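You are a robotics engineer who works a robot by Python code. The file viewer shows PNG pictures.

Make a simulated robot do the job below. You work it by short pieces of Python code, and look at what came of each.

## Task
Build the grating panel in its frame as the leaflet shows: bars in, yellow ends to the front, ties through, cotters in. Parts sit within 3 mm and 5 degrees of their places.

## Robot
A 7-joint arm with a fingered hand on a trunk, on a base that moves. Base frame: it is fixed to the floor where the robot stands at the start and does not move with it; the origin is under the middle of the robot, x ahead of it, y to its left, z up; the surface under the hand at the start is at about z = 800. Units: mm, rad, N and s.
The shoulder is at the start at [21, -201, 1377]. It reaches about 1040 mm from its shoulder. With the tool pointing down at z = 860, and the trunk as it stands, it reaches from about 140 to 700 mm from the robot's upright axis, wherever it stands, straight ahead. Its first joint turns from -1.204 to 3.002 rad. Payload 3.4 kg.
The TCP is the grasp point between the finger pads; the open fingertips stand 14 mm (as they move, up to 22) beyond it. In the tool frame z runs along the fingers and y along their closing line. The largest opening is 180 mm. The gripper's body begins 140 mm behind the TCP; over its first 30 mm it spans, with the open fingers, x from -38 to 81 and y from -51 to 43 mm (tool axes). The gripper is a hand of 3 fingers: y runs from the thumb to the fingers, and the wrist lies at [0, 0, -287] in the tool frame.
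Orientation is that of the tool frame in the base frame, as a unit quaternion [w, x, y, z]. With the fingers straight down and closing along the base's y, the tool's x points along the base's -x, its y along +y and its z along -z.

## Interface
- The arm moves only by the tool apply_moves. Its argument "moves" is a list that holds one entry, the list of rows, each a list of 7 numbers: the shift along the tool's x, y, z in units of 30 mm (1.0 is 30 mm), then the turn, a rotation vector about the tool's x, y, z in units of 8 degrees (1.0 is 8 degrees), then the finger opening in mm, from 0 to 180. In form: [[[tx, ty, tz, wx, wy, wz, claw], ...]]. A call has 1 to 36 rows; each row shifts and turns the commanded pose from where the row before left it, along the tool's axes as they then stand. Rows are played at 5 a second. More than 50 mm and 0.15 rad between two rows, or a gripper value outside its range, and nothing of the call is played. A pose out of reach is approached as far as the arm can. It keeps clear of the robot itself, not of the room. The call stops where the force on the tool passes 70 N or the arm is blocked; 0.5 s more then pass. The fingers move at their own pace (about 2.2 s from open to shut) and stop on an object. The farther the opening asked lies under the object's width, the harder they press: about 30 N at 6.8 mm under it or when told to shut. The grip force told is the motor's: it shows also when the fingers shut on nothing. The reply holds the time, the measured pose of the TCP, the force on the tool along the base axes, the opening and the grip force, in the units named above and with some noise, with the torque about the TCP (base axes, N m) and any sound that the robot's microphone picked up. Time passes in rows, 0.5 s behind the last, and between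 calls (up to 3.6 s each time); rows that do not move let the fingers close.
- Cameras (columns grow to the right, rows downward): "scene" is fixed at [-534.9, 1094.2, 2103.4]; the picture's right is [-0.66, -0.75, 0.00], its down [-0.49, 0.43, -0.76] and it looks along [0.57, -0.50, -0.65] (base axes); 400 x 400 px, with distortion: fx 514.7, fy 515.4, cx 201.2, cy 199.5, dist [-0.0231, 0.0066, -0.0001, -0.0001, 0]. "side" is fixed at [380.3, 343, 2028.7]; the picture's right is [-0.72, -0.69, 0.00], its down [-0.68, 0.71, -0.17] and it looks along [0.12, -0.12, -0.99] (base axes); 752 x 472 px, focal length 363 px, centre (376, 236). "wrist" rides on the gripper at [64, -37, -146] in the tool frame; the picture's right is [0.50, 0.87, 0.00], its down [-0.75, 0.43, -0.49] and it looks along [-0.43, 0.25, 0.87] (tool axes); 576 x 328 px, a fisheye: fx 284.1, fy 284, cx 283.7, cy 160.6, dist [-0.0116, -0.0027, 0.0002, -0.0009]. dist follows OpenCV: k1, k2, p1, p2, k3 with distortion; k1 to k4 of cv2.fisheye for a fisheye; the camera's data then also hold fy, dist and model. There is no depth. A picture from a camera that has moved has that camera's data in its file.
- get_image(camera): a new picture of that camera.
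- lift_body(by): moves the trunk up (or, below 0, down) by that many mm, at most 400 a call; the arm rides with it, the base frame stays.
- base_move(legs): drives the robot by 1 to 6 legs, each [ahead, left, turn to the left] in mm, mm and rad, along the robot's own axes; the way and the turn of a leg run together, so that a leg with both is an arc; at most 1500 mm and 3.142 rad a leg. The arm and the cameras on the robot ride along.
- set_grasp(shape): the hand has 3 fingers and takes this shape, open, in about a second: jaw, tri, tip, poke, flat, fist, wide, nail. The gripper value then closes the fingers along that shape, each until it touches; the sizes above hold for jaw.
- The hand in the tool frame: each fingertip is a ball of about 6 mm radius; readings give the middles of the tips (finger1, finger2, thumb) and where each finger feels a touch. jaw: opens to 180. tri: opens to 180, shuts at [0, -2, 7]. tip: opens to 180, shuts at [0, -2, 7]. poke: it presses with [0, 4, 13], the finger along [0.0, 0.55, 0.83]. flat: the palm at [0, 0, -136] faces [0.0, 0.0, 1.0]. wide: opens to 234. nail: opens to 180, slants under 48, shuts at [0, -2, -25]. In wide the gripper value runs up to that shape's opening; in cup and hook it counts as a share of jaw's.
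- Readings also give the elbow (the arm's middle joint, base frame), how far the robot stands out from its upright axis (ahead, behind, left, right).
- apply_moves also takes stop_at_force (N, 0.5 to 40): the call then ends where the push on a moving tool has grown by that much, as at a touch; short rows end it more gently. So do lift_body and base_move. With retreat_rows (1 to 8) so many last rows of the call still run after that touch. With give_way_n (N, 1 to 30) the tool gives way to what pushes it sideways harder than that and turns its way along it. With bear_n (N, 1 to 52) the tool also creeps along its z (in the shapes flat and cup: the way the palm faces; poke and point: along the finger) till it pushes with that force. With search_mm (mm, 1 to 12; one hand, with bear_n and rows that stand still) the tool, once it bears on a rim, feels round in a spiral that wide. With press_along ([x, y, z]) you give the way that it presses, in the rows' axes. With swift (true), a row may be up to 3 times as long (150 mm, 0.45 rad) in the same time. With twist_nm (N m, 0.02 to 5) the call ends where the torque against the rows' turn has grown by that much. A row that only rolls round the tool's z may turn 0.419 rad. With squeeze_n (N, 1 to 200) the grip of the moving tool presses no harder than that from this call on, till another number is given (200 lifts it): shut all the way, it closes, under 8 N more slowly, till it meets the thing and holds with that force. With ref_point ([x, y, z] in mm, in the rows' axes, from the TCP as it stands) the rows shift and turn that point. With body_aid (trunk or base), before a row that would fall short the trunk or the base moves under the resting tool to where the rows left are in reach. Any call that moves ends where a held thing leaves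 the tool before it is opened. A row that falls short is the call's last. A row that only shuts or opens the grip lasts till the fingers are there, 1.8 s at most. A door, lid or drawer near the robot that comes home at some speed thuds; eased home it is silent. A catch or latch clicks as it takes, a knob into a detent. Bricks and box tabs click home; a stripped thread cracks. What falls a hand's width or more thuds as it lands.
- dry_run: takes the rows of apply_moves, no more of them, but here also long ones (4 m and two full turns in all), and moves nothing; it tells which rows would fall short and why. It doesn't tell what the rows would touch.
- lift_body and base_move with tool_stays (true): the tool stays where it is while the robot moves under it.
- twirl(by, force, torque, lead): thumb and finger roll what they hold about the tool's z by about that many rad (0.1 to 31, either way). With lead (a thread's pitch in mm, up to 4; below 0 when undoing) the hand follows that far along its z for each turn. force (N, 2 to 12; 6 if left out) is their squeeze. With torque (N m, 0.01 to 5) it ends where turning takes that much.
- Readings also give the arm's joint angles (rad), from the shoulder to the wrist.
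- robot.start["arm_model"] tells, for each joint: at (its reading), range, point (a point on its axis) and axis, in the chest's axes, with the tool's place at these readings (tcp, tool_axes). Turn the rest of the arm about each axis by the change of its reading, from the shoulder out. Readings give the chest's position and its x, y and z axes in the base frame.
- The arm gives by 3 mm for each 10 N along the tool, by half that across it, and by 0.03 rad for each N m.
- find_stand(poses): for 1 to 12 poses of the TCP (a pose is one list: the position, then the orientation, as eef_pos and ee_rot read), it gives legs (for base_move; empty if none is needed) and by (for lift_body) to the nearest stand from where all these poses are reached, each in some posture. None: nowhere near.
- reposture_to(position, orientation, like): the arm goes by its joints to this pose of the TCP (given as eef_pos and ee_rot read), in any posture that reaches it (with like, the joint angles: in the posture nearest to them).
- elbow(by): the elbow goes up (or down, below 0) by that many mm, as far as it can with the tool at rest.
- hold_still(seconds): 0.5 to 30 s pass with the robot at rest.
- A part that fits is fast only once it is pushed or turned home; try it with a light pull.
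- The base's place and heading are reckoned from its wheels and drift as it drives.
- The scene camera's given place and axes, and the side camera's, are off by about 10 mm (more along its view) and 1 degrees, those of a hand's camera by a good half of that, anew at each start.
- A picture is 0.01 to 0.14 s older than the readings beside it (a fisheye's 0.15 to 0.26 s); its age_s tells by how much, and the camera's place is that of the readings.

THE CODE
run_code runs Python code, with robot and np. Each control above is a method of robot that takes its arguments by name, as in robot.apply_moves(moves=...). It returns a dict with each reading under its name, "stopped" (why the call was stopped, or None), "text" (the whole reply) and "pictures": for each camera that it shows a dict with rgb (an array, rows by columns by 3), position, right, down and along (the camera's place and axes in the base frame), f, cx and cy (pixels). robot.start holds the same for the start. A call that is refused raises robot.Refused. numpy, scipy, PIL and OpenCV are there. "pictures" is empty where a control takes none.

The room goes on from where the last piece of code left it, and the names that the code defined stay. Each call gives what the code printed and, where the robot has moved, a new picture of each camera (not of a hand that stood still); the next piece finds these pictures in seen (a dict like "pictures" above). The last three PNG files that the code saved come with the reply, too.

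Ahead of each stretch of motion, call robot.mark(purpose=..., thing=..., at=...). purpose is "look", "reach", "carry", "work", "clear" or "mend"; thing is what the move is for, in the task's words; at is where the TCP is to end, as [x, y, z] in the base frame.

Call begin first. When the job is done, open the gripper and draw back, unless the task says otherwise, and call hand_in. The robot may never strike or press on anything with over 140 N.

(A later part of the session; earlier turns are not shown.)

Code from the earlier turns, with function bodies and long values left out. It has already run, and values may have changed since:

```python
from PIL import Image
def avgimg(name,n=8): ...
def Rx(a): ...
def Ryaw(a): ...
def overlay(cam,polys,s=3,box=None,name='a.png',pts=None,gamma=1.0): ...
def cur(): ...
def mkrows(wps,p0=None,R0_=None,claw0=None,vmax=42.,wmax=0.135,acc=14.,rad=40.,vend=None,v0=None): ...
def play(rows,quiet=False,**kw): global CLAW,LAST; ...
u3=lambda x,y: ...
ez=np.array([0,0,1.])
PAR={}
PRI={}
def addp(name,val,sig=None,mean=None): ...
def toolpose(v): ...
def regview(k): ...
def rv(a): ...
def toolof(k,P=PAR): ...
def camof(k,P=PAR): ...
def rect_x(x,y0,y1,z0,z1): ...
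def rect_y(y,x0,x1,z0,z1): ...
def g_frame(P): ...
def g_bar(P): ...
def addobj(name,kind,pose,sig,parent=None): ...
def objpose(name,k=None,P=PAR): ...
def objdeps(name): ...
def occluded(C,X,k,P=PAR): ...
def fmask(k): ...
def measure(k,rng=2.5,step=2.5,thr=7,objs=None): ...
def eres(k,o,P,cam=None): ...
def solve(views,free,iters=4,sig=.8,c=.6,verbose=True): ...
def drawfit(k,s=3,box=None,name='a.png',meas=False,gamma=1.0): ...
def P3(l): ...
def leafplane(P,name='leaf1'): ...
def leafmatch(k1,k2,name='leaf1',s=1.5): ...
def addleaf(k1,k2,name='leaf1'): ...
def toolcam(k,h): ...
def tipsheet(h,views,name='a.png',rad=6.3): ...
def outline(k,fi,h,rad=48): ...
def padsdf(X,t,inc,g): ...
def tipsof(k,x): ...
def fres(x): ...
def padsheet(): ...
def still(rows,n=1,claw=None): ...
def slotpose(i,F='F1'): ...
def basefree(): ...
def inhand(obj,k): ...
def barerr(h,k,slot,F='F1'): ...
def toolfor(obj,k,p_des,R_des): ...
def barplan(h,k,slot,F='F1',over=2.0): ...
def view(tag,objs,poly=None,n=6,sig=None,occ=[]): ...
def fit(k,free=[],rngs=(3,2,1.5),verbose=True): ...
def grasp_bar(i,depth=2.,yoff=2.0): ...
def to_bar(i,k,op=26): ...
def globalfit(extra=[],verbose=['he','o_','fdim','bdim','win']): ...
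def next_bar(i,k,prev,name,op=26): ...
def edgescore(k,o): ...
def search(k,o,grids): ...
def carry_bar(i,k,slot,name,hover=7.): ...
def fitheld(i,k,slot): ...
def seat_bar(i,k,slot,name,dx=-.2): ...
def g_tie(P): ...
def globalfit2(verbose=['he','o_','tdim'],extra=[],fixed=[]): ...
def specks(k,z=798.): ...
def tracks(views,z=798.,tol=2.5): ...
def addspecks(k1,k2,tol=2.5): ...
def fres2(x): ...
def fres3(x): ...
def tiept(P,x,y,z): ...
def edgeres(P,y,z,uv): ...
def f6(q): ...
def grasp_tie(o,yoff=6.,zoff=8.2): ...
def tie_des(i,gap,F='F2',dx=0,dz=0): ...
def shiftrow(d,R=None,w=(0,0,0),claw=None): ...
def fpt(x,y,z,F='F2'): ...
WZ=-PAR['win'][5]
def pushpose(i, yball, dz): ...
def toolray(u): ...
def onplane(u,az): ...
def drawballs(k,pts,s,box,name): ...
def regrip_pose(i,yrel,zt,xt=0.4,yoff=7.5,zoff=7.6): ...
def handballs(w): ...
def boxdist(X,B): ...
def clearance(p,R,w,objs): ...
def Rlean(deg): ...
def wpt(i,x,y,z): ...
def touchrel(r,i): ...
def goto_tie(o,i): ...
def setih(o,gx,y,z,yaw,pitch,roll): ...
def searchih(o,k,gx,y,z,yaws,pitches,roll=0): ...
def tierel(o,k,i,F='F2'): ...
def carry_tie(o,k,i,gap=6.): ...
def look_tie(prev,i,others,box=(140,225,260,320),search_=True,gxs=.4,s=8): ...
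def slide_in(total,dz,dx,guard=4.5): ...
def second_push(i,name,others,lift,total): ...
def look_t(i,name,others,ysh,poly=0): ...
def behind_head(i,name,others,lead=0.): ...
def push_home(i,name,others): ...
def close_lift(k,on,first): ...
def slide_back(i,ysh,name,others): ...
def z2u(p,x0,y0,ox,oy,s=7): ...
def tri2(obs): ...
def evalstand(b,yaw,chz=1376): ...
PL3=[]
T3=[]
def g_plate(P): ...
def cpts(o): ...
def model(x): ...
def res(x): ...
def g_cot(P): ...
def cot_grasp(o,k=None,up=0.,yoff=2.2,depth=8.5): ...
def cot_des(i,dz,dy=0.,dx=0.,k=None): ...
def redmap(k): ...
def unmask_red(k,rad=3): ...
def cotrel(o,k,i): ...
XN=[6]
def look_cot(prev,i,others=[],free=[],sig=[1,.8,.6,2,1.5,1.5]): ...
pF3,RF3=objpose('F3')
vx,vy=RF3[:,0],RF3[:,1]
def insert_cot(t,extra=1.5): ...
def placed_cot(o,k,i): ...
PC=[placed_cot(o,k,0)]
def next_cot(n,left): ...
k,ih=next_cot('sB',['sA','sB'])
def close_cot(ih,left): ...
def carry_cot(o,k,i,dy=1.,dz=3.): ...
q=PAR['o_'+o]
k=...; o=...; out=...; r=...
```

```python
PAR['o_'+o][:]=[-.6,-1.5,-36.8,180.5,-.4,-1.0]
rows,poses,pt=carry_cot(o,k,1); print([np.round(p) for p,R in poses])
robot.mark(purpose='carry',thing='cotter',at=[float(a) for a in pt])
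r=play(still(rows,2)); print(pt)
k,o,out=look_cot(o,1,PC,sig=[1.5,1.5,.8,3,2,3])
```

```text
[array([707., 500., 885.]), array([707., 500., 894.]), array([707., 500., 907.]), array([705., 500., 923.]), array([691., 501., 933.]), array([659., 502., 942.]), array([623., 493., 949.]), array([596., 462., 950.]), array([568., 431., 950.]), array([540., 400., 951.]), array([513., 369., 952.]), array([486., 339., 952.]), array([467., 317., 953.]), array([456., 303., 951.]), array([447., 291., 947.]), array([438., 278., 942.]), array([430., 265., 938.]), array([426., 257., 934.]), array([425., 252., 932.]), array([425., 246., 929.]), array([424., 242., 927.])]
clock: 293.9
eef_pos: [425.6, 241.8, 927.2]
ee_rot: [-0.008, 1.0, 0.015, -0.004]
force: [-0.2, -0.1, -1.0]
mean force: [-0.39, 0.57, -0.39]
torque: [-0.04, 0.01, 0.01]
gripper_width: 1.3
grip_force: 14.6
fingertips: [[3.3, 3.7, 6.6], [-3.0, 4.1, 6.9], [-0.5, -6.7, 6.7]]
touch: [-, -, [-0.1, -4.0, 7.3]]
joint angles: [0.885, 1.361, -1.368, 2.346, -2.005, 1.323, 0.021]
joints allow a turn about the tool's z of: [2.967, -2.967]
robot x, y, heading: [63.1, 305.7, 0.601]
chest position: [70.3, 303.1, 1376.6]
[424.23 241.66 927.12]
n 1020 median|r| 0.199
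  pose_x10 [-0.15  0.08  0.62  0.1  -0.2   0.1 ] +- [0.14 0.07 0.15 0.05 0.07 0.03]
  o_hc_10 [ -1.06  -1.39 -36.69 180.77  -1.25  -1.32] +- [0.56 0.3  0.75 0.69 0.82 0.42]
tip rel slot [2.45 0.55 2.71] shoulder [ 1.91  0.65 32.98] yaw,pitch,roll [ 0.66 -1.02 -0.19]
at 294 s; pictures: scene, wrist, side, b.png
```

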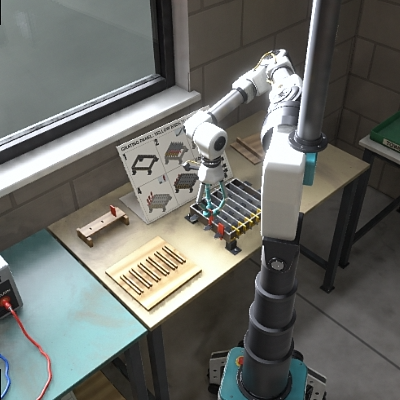

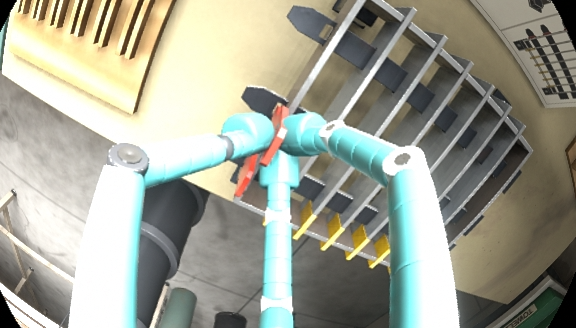

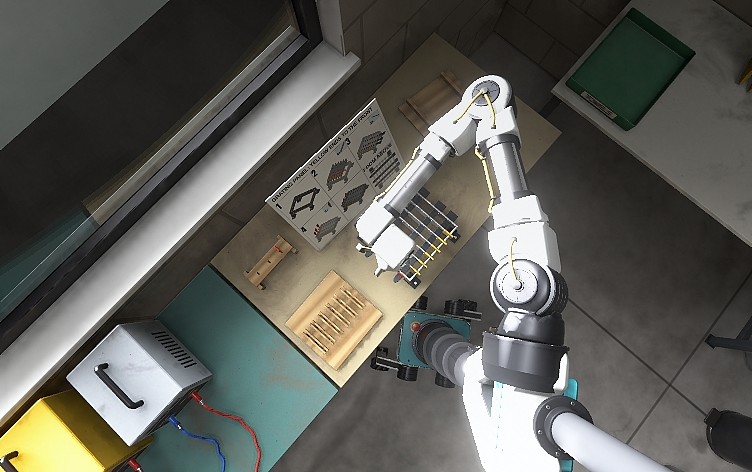

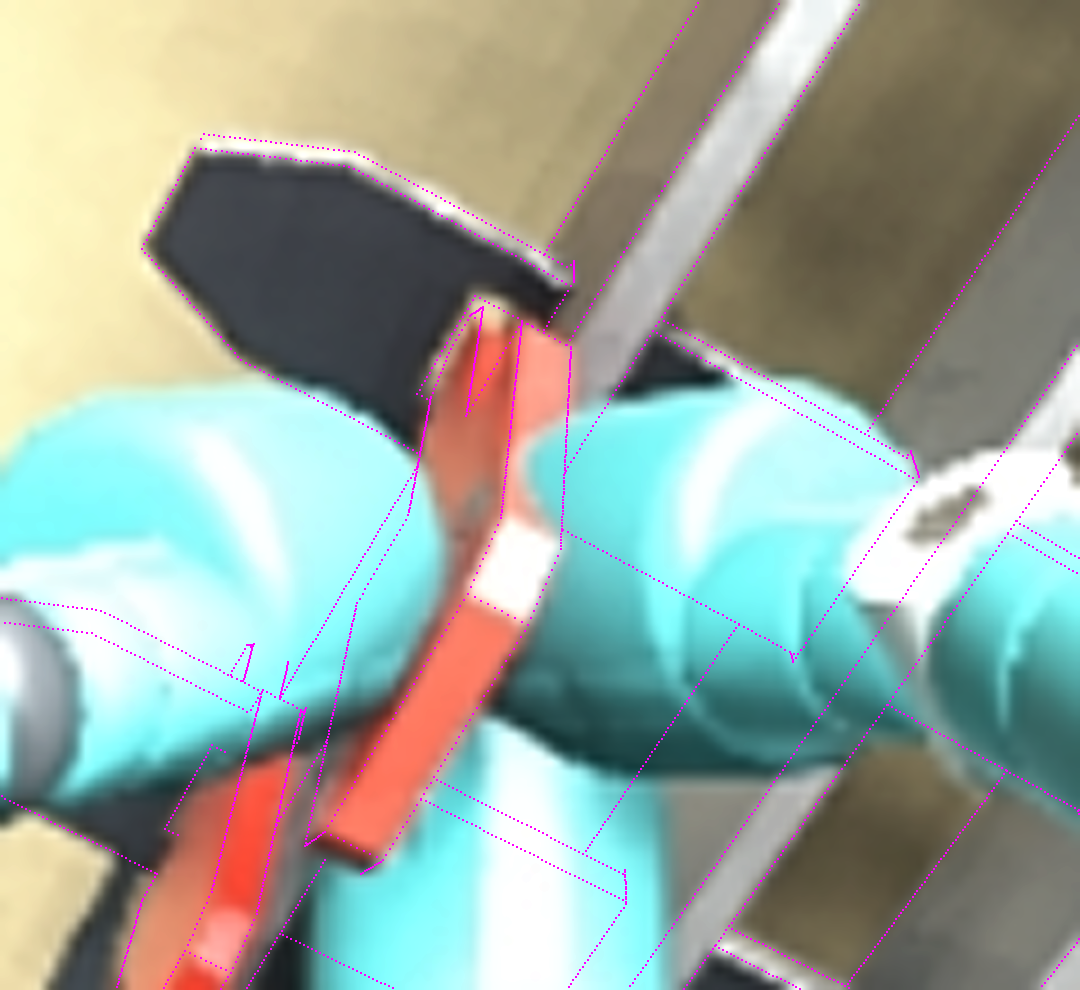

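```python
r=insert_cot(np.array([2.0,.35,out[0][2]]))
k,o,out=look_cot(o,1,PC)
```

```text
clock: 297.1
eef_pos: [423.0, 239.7, 893.1]
ee_rot: [-0.008, 1.0, 0.015, -0.004]
force: [1.7, -1.5, 3.7]
mean force: [1.21, -0.4, 2.16]
torque: [-0.03, 0.01, -0.01]
gripper_width: 1.3
grip_force: 15.4
fingertips: [[3.3, 3.7, 6.6], [-3.0, 4.1, 6.9], [-0.5, -6.7, 6.7]]
touch: [-, -, [0.0, -4.6, 7.0]]
joint angles: [0.829, 1.326, -1.4, 2.3, -2.08, 1.274, 0.031]
joints allow a turn about the tool's z of: [2.967, -2.967]
robot x, y, heading: [63.2, 305.7, 0.601]
chest position: [70.3, 302.9, 1376.6]
n 1047 median|r| 0.219
  pose_x11 [-0.69  0.1  -0.24  0.08 -0.22  0.07] +- [0.09 0.05 0.11 0.04 0.05 0.03]
  o_hc_11 [ -1.19  -1.41 -36.66 181.01  -1.65  -1.24] +- [0.52 0.42 0.57 0.69 0.78 0.63]
tip rel slot [ -0.05  -0.22 -31.15] shoulder [-0.83 -0.15 -0.9 ] yaw,pitch,roll [ 0.87 -1.46 -0.17]
at 297 s; pictures: scene, wrist, side, b.png
```

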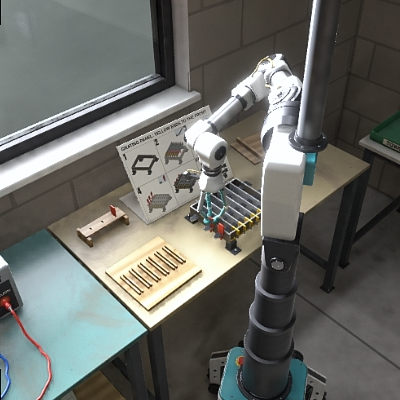

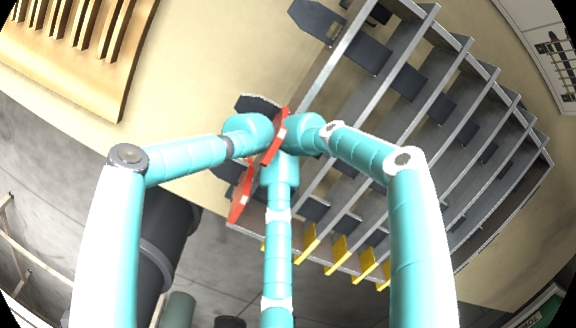

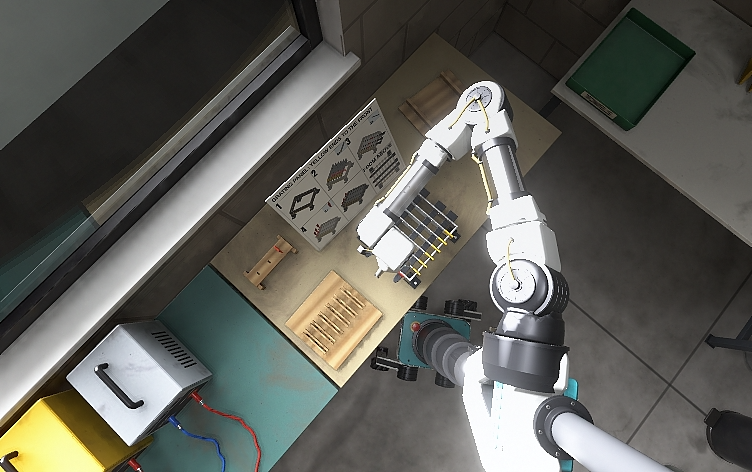

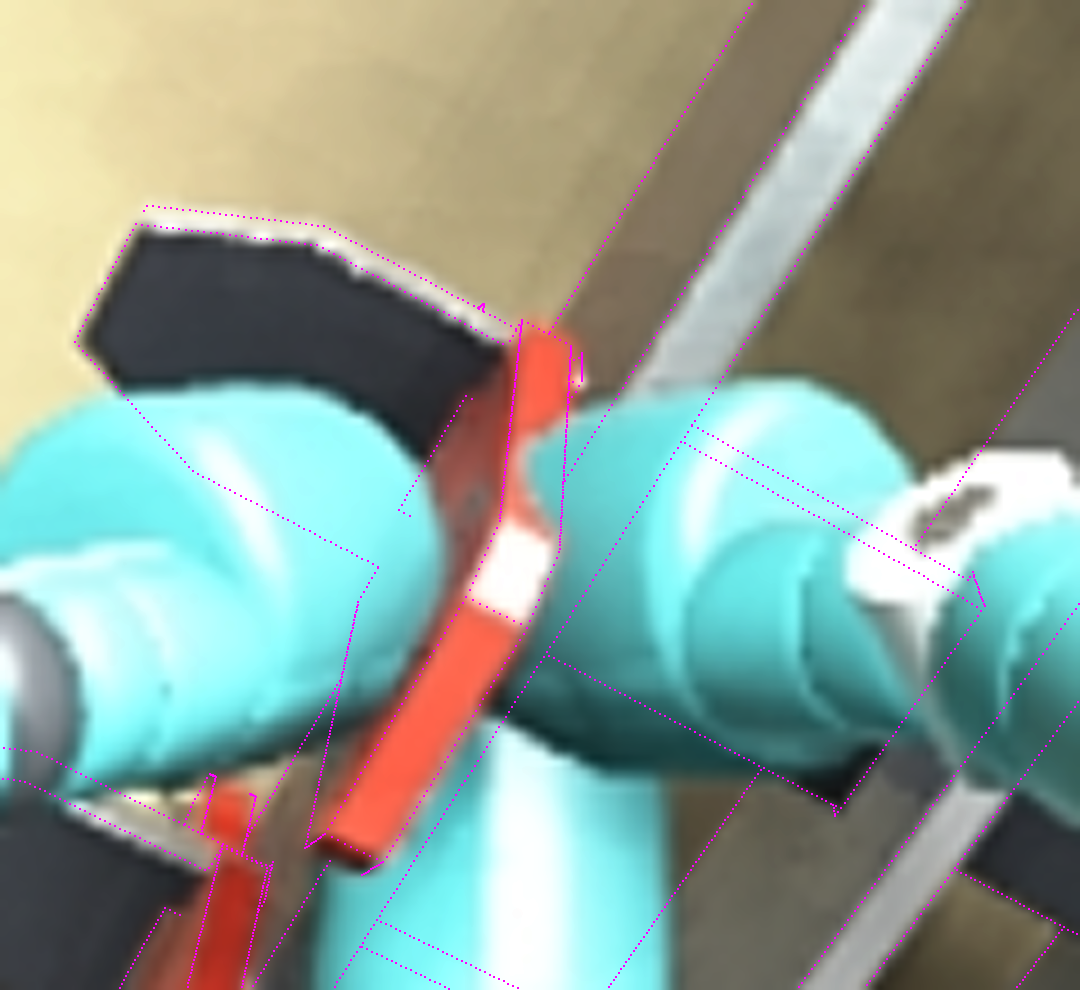

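```python
PC.append(placed_cot(o,k,1)); PAR['o_c1'][2]=PAR['o_c0'][2]=WZ-.65+2.5
for c in PC: PRI['o_'+c][0][:]=PAR['o_'+c]
k,ih=next_cot('sA',['sA'])
```

```text
[4.3, 12.5, 19.8, 33.9, 61.1, 89.4, 120.9, 136.9, 101.4, 71.5, 52.8, 39.8, 28.5, 20.5, 13.7, 8.3, 4.4, 4.2]
clock: 302.4
eef_pos: [710.4, 447.9, 878.9]
ee_rot: [0.001, 1.0, 0.027, 0.001]
force: [0.5, 0.0, -0.5]
mean force: [0.09, 0.17, -0.06]
torque: [0.06, -0.01, 0.01]
gripper_width: 26.9
grip_force: 0.1
fingertips: [[16.5, 9.9, 6.4], [-16.3, 10.6, 6.6], [0.1, -18.1, 6.4]]
joint angles: [1.119, 0.689, -1.318, 1.136, -1.876, 1.386, -0.592]
joints allow a turn about the tool's z of: [3.665, -2.269]
robot x, y, heading: [63.2, 305.7, 0.601]
chest position: [70.8, 307.0, 1376.6]
n 107 median|r| 0.132
  pose_x12 [-0.65  0.28  0.54  0.02  0.04  0.13] +- [0.24 0.11 0.38 0.12 0.14 0.12]
in hand [   0.02   -2.91  -38.42 -179.81    0.      0.12]
at 302 s; pictures: scene, wrist, side, b.png, c.png
```

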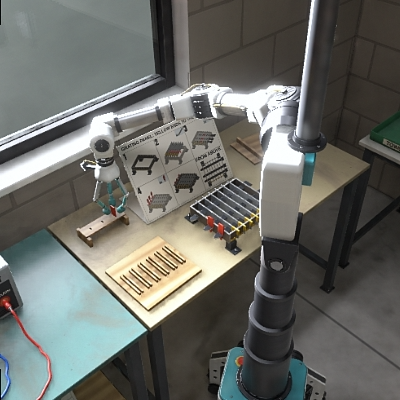

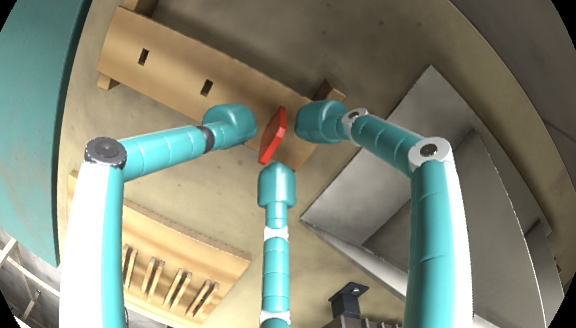

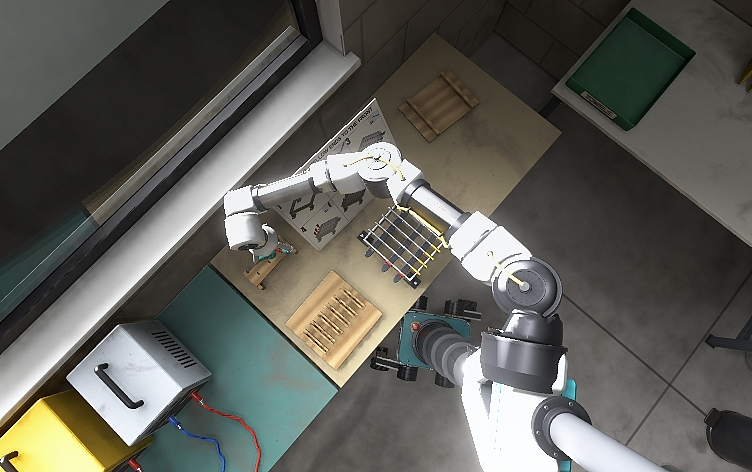

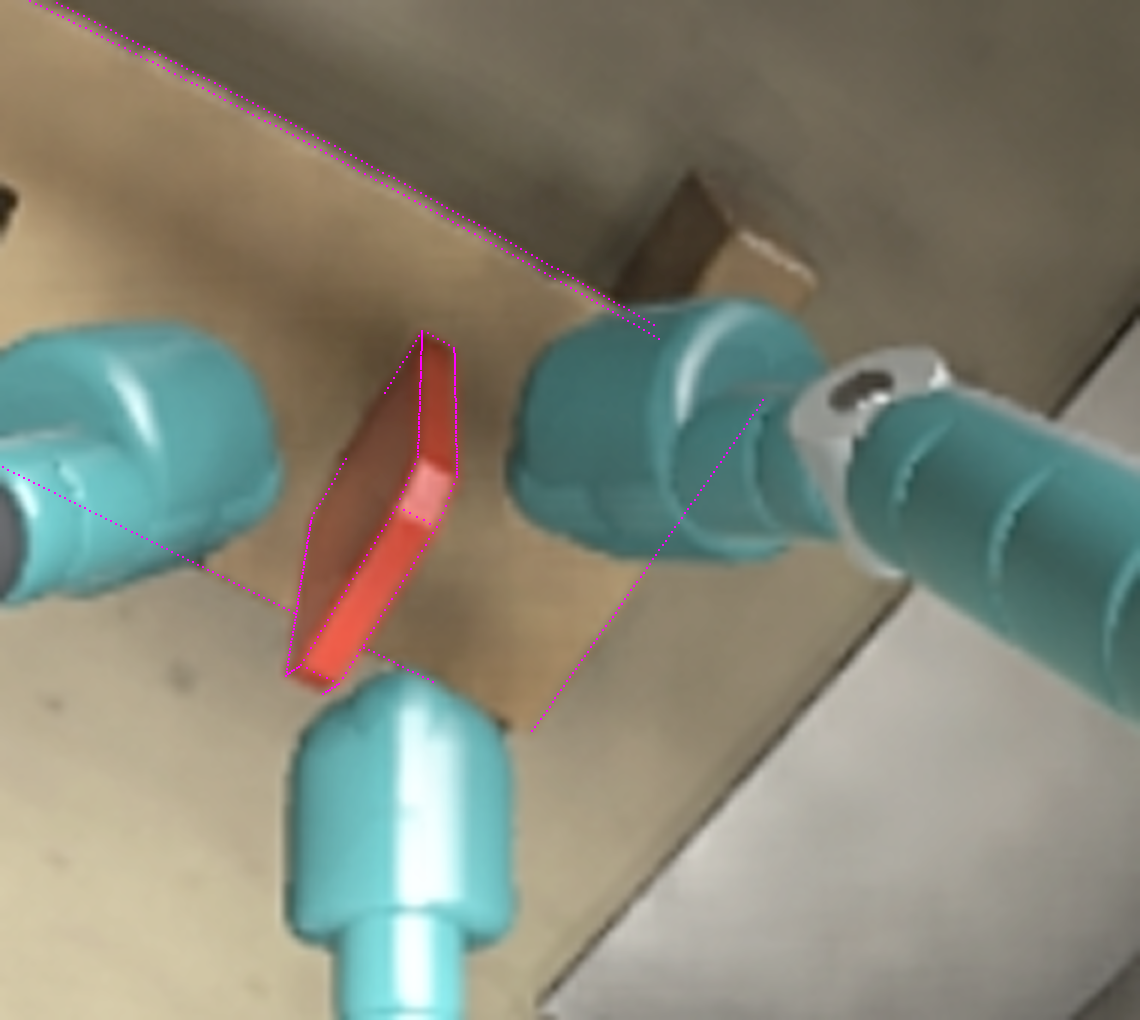

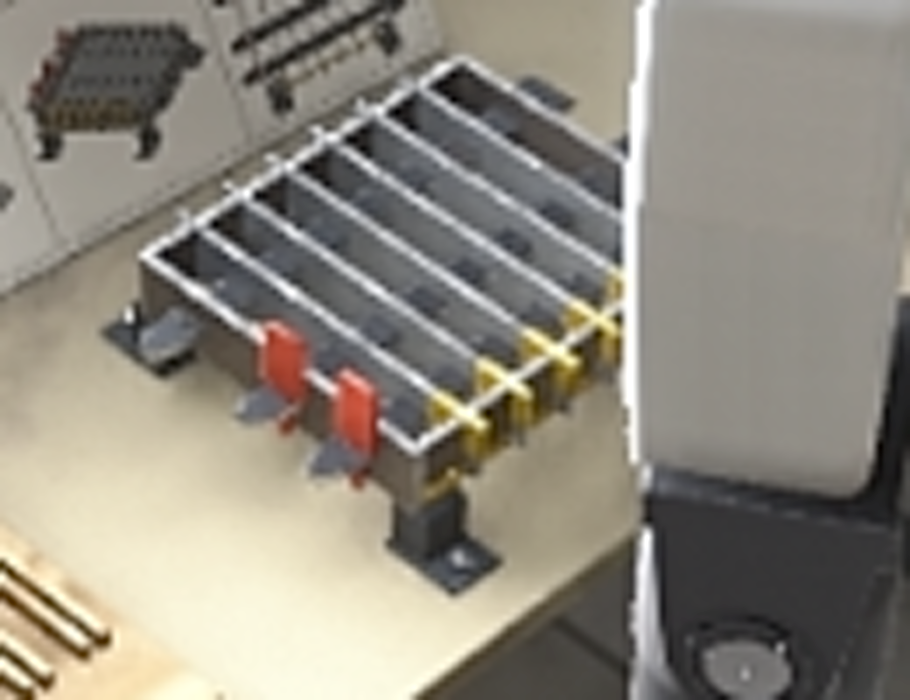

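```python
PRI['o_u2'][1][:]=[.6,.6,.2,.2,.05,.4]
solve(['x10','x11'],['o_u2','pose_x10','pose_x11'],iters=3)
k,o,r=close_cot(ih,[])
q=PAR['o_'+o]
if r['grip_force']>10 and abs(q[3]-180)<5 and abs(q[4])<3 and abs(q[5])<4:
    rows,poses,pt=carry_cot(o,k,2); print([np.round(p) for p,R in poses])
    robot.mark(purpose='carry',thing='cotter',at=[float(a) for a in pt])
    r=play(still(rows,2)); print(pt)
    k,o,out=look_cot(o,2,PC,free=['o_u2'],sig=[1.5,1.5,.8,3,2,3])
```

```text
n 2067 median|r| 0.21
  o_u2 [  58.03 -116.9   -18.39   90.13   -0.01   -0.01] +- [0.32 0.14 0.18 0.09 0.05 0.39]
  pose_x10 [-0.11  0.08  0.63  0.1  -0.19  0.09] +- [0.15 0.07 0.15 0.05 0.07 0.04]
  pose_x11 [-0.66  0.11 -0.23  0.08 -0.21  0.06] +- [0.1  0.05 0.11 0.04 0.06 0.03]
clock: 304.3
eef_pos: [710.0, 450.0, 878.2]
ee_rot: [0.001, 1.0, 0.027, 0.001]
force: [-1.3, -0.1, -0.1]
mean force: [-0.33, 0.07, 0.1]
torque: [-0.01, -0.01, 0.02]
gripper_width: 3.7
grip_force: 14.7
fingertips: [[3.1, 3.9, 7.2], [-3.8, 3.6, 6.0], [-0.1, -6.4, 5.5]]
touch: [-, -, [-0.5, -4.3, 6.3]]
joint angles: [1.117, 0.686, -1.319, 1.136, -1.876, 1.384, -0.59]
joints allow a turn about the tool's z of: [3.665, -2.269]
robot x, y, heading: [63.1, 305.7, 0.601]
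chest position: [70.9, 307.1, 1376.6]
n 96 median|r| 0.102
  pose_x13 [-1.22 -0.45 -0.28 -0.02  0.01  0.04] +- [0.38 0.38 0.54 0.14 0.15 0.14]
  o_hc_13 [ -0.35  -1.7  -37.34 179.24  -0.35  -0.53] +- [0.76 0.51 1.01 0.7  1.02 0.72]
[array([709., 450., 886.]), array([709., 450., 895.]), array([709., 450., 908.]), array([707., 450., 924.]), array([693., 451., 934.]), array([661., 452., 943.]), array([626., 442., 950.]), array([601., 409., 951.]), array([577., 376., 952.]), array([553., 344., 953.]), array([536., 320., 953.]), array([525., 306., 951.]), array([517., 293., 947.]), array([508., 280., 943.]), array([500., 268., 938.]), array([496., 259., 935.]), array([495., 254., 932.]), array([495., 249., 930.]), array([494., 244., 928.])]
clock: 308.6
eef_pos: [495.7, 244.5, 925.5]
ee_rot: [-0.005, 1.0, 0.023, -0.002]
force: [-0.4, -0.3, -0.6]
mean force: [-0.43, -0.2, 0.08]
torque: [-0.03, 0.0, 0.01]
gripper_width: 3.7
grip_force: 14.9
fingertips: [[3.1, 3.9, 7.2], [-3.8, 3.6, 6.0], [-0.1, -6.4, 5.5]]
touch: [-, -, [-0.3, -3.9, 5.9]]
joint angles: [0.925, 1.354, -1.333, 2.162, -1.911, 1.316, -0.182]
joints allow a turn about the tool's z of: [3.142, -2.793]
robot x, y, heading: [63.1, 305.7, 0.601]
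chest position: [69.9, 303.2, 1376.7]
[494.4  244.1  927.72]
n 886 median|r| 0.198
  pose_x14 [ 0.6   0.21  0.32  0.02 -0.19 -0.01] +- [0.11 0.1  0.22 0.05 0.06 0.04]
  o_hc_14 [ -0.54  -1.7  -37.22 179.16  -0.32  -0.42] +- [0.52 0.27 0.74 0.67 0.75 0.37]
  o_u2 [  58.17 -116.88  -18.39   90.07    0.     -0.  ] +- [0.43 0.43 0.19 0.11 0.05 0.39]
tip rel slot [2.27 1.78 1.35] shoulder [ 2.11  1.71 31.62] yaw,pitch,roll [-0.15 -0.29  0.14]
at 309 s; pictures: scene, wrist, side, a.png, b.png
```

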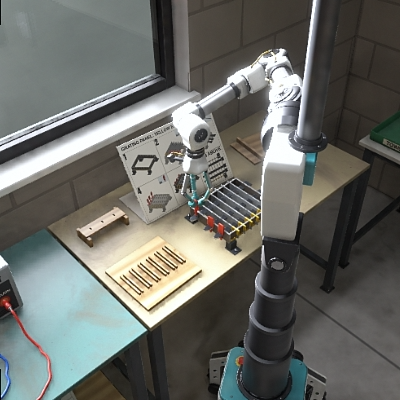

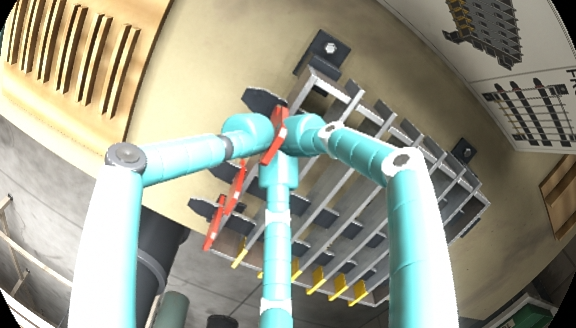

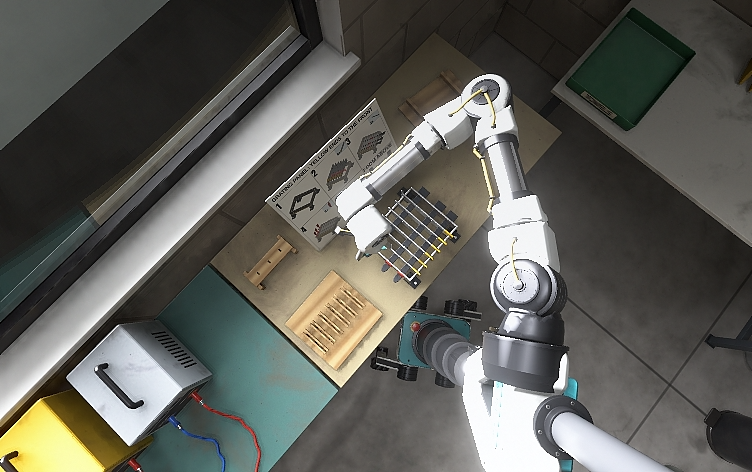

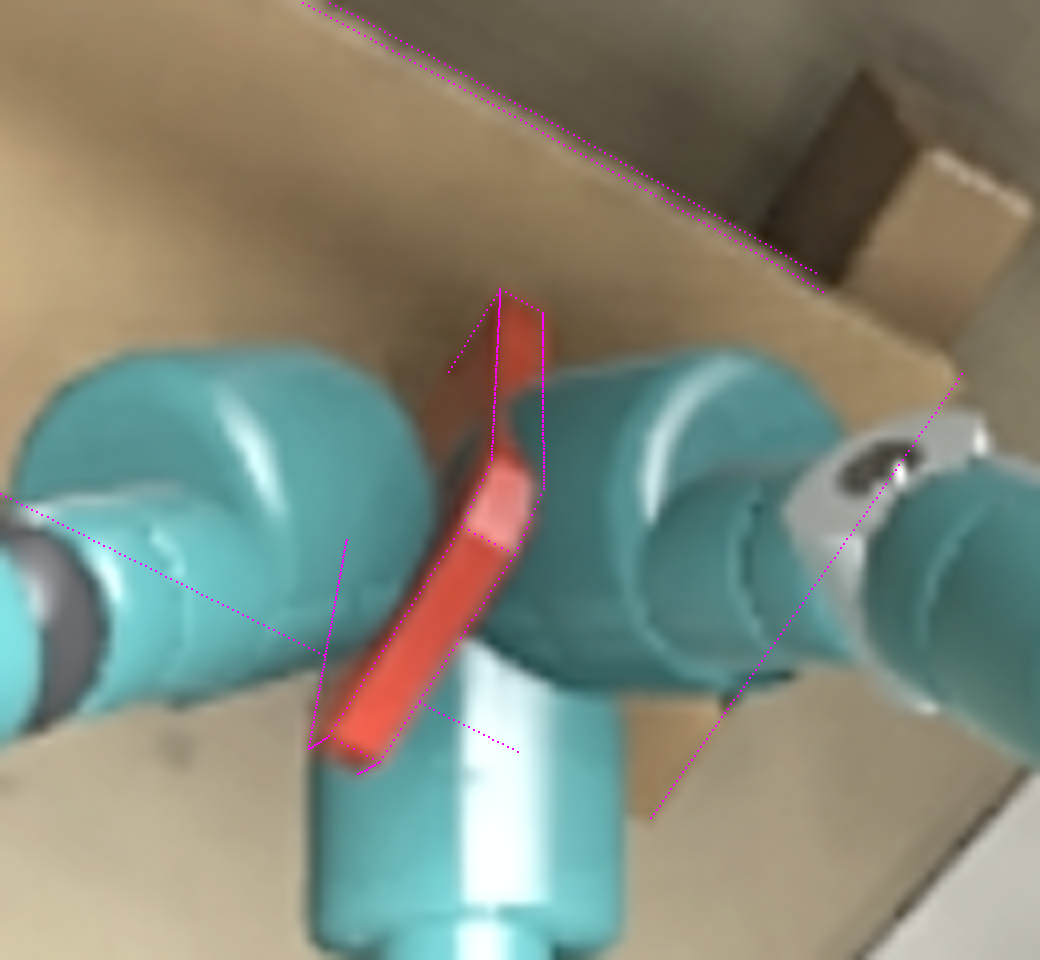

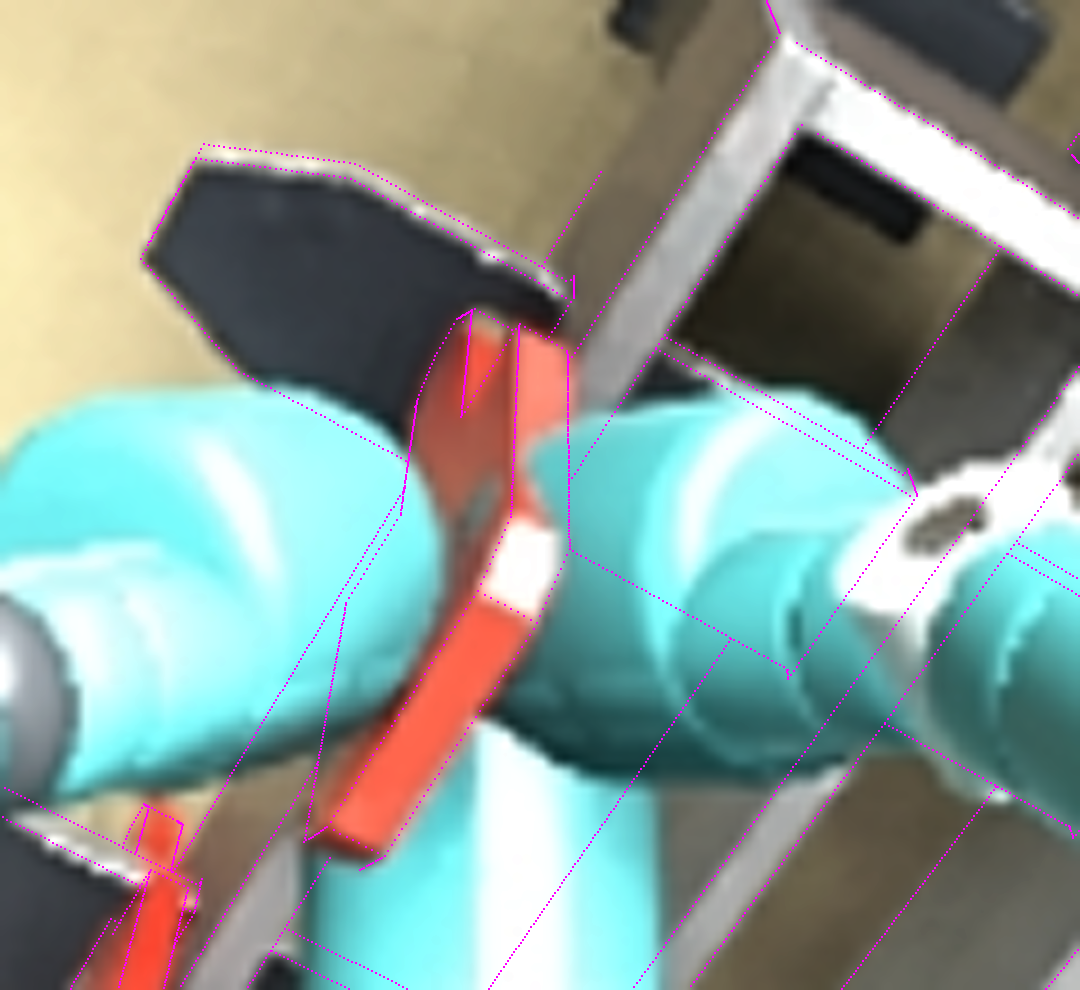

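```python
t=np.array([2.0,1.55,out[0][2]]); extra=1.5; depth=t[2]+PAR['cdim'][4]+extra
steps=[0,0,.6,1.2,2,3,4]; rest=depth-sum(steps)-6; n=int(np.ceil(rest/5)); steps+=[rest/n]*n+[3,2,1]
rows=[shiftrow(-ez*s-(vx*t[0]+vy*t[1])*(.6 if j==0 else .4 if j==1 else 0)) for j,s in enumerate(steps)]
robot.mark(purpose='carry',thing='cotter',at=[float(a) for a in cur()[0]-ez*(depth-extra)])
r=play(still(rows,2),stop_at_force=5)
k,o,out=look_cot(o,2,PC)
```

```text
clock: 312.0
eef_pos: [493.8, 243.2, 893.6]
ee_rot: [-0.004, 1.0, 0.023, -0.002]
force: [-0.3, -0.9, 0.3]
mean force: [0.05, -0.15, -0.01]
torque: [0.0, 0.0, -0.03]
gripper_width: 3.6
grip_force: 14.5
fingertips: [[3.1, 3.9, 7.4], [-3.8, 3.6, 6.0], [-0.1, -6.4, 5.5]]
touch: [-, -, [-0.8, -4.0, 5.2]]
joint angles: [0.874, 1.328, -1.36, 2.122, -1.967, 1.26, -0.176]
joints allow a turn about the tool's z of: [3.142, -2.793]
robot x, y, heading: [63.2, 305.7, 0.601]
chest position: [69.9, 303.2, 1376.7]
n 922 median|r| 0.211
  pose_x15 [ 0.17 -0.04  0.03  0.04 -0.13  0.  ] +- [0.07 0.08 0.17 0.05 0.05 0.03]
  o_hc_15 [ -0.67  -1.64 -37.2  179.49  -0.53  -0.53] +- [0.47 0.42 0.56 0.68 0.71 0.62]
tip rel slot [ -0.14   0.09 -31.04] shoulder [-0.39  0.09 -0.77] yaw,pitch,roll [ 0.21 -0.46 -0.01]
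at 312 s; pictures: scene, wrist, side, b.png
```

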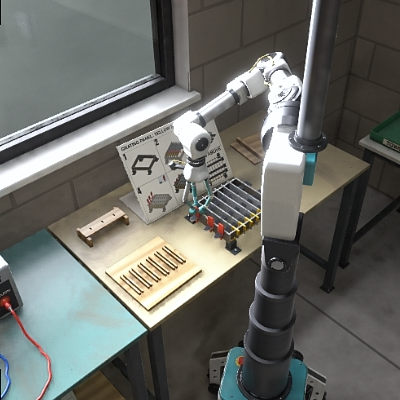

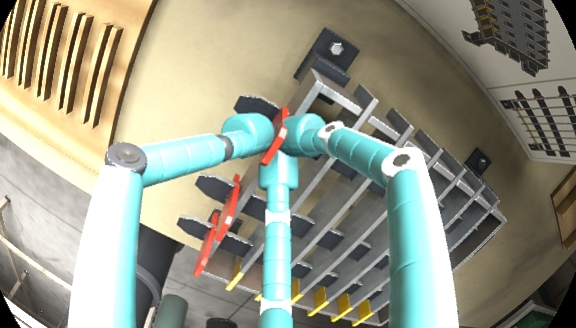

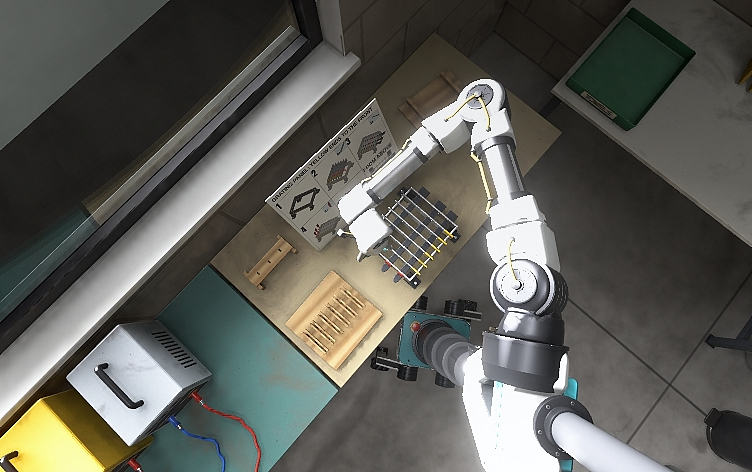

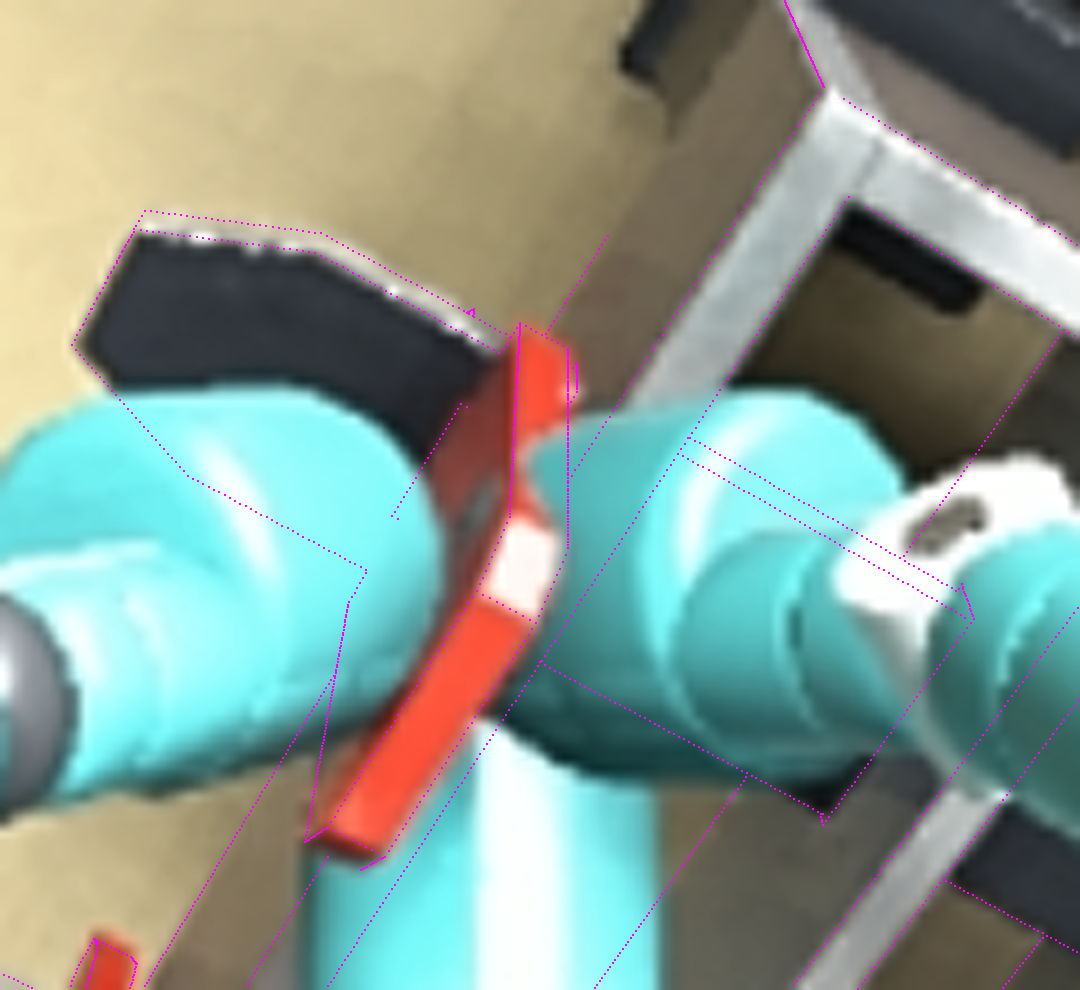

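```python
PC.append(placed_cot(o,k,2)); PAR['o_c2'][2]=PAR['o_c0'][2]; PRI['o_c2'][0][:]=PAR['o_c2']
p0,R0=cur(); pe=np.array([485.,335,985]); Re=Ryaw(182)
rows,poses=mkrows([(p0+ez*36+vy*1.5,None,26,18),(pe,Re,60,36)],p0,R0,24,vmax=36,acc=12,rad=20)
rows=[[0,0,0,0,0,0,24]]+rows
robot.mark(purpose='clear',thing='cotter',at=[float(a) for a in pe])
r=play(still(rows,3))
k='x%d'%XN[0]; XN[0]+=1
W=view(k,['F3']+PL3+T3+PC,poly=36,sig=[1.2,1.2,.8,.2,.2,.2]); W['stand']=3
for c in PC: PRI['o_'+c][1][:]=[1.5,1.5,2,4,2.5,4]
for b in PL3: PRI['o_'+b][1][:]=[1,.7,1.5,.4,.6,2]; PRI['o_'+b][0][:]=PAR['o_'+b]
fit(k,['o_'+c for c in PC+PL3],rngs=(3,2,1.5))
for i,c in enumerate(PC): cotrel(c,k,i)
drawfit(k,s=2,name='a.png',gamma=.9)
Image.fromarray(overlay(camof(k),[],5,(280,100,500,300),None,gamma=.9)).save('b.png')
Image.fromarray(np.hstack([overlay(avgimg('scene',6),[],7,(170,170,280,270),None,gamma=.8),overlay(avgimg('side',6),[],6,(350,180,470,297),None,gamma=.8)[:700]])).save('c.png')
```

```text
clock: 315.2
eef_pos: [484.8, 333.9, 983.4]
ee_rot: [-0.002, 1.0, 0.017, 0.002]
force: [0.7, -1.2, 0.0]
mean force: [0.44, -0.13, 0.12]
torque: [0.0, -0.02, 0.0]
gripper_width: 61.1
grip_force: 0.0
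fingertips: [[31.0, 18.1, 6.2], [-31.0, 17.7, 7.3], [0.4, -36.7, 7.3]]
joint angles: [1.079, 1.105, -1.288, 2.15, -1.848, 1.553, 0.01]
joints allow a turn about the tool's z of: [2.967, -2.967]
robot x, y, heading: [63.2, 305.7, 0.601]
chest position: [70.5, 305.6, 1376.5]
n 605 median|r| 0.15
  pose_x16 [ 0.53  0.69  0.24 -0.06  0.06  0.  ] +- [0.5  0.34 0.56 0.11 0.14 0.08]
  o_c0 [-62.41 119.78 -15.75   1.05  -0.68   0.06] +- [1.12 0.85 1.64 2.33 1.73 1.35]
  o_c1 [-12.68 120.52 -16.04   0.95   0.1    0.34] +- [0.85 0.88 1.61 1.3  1.31 1.32]
  o_c2 [ 57.76 121.05 -16.06  -0.82   0.88  -0.25] +- [0.9  1.24 1.82 2.94 1.64 2.06]
  o_b0c [ -0.07 -80.42   0.13  -0.03  -0.21   0.17] +- [0.7  0.64 0.93 0.37 0.52 1.93]
  o_b1c [ -0.26 -48.14   0.13  -0.16  -0.08   0.23] +- [0.73 0.63 0.84 0.36 0.48 1.93]
  o_b2c [ -0.7  -15.66  -0.1    0.04   0.13  -0.74] +- [0.75 0.61 0.68 0.33 0.4  1.41]
  o_b3c [-0.08 15.87 -0.54  0.03  0.19 -0.75] +- [0.67 0.58 0.69 0.31 0.38 1.28]
  o_b4c [-0.89 48.12 -0.28 -0.06  0.19 -0.25] +- [0.74 0.55 0.75 0.29 0.41 0.87]
  o_b5c [-0.11 80.1  -0.02 -0.02  0.09 -0.15] +- [0.63 0.49 0.78 0.27 0.42 0.73]
tip rel slot [  0.31  -1.01 -30.14] shoulder [-0.05 -1.05  0.13] yaw,pitch,roll [ 1.05 -0.68  0.06]
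tip rel slot [ -0.28  -0.07 -30.42] shoulder [-0.23 -0.25 -0.16] yaw,pitch,roll [0.95 0.1  0.34]
tip rel slot [ -0.58   0.09 -30.43] shoulder [-0.11  0.22 -0.17] yaw,pitch,roll [-0.82  0.88 -0.25]
at 315 s; pictures: scene, wrist, side, a.png, b.png, c.png
```

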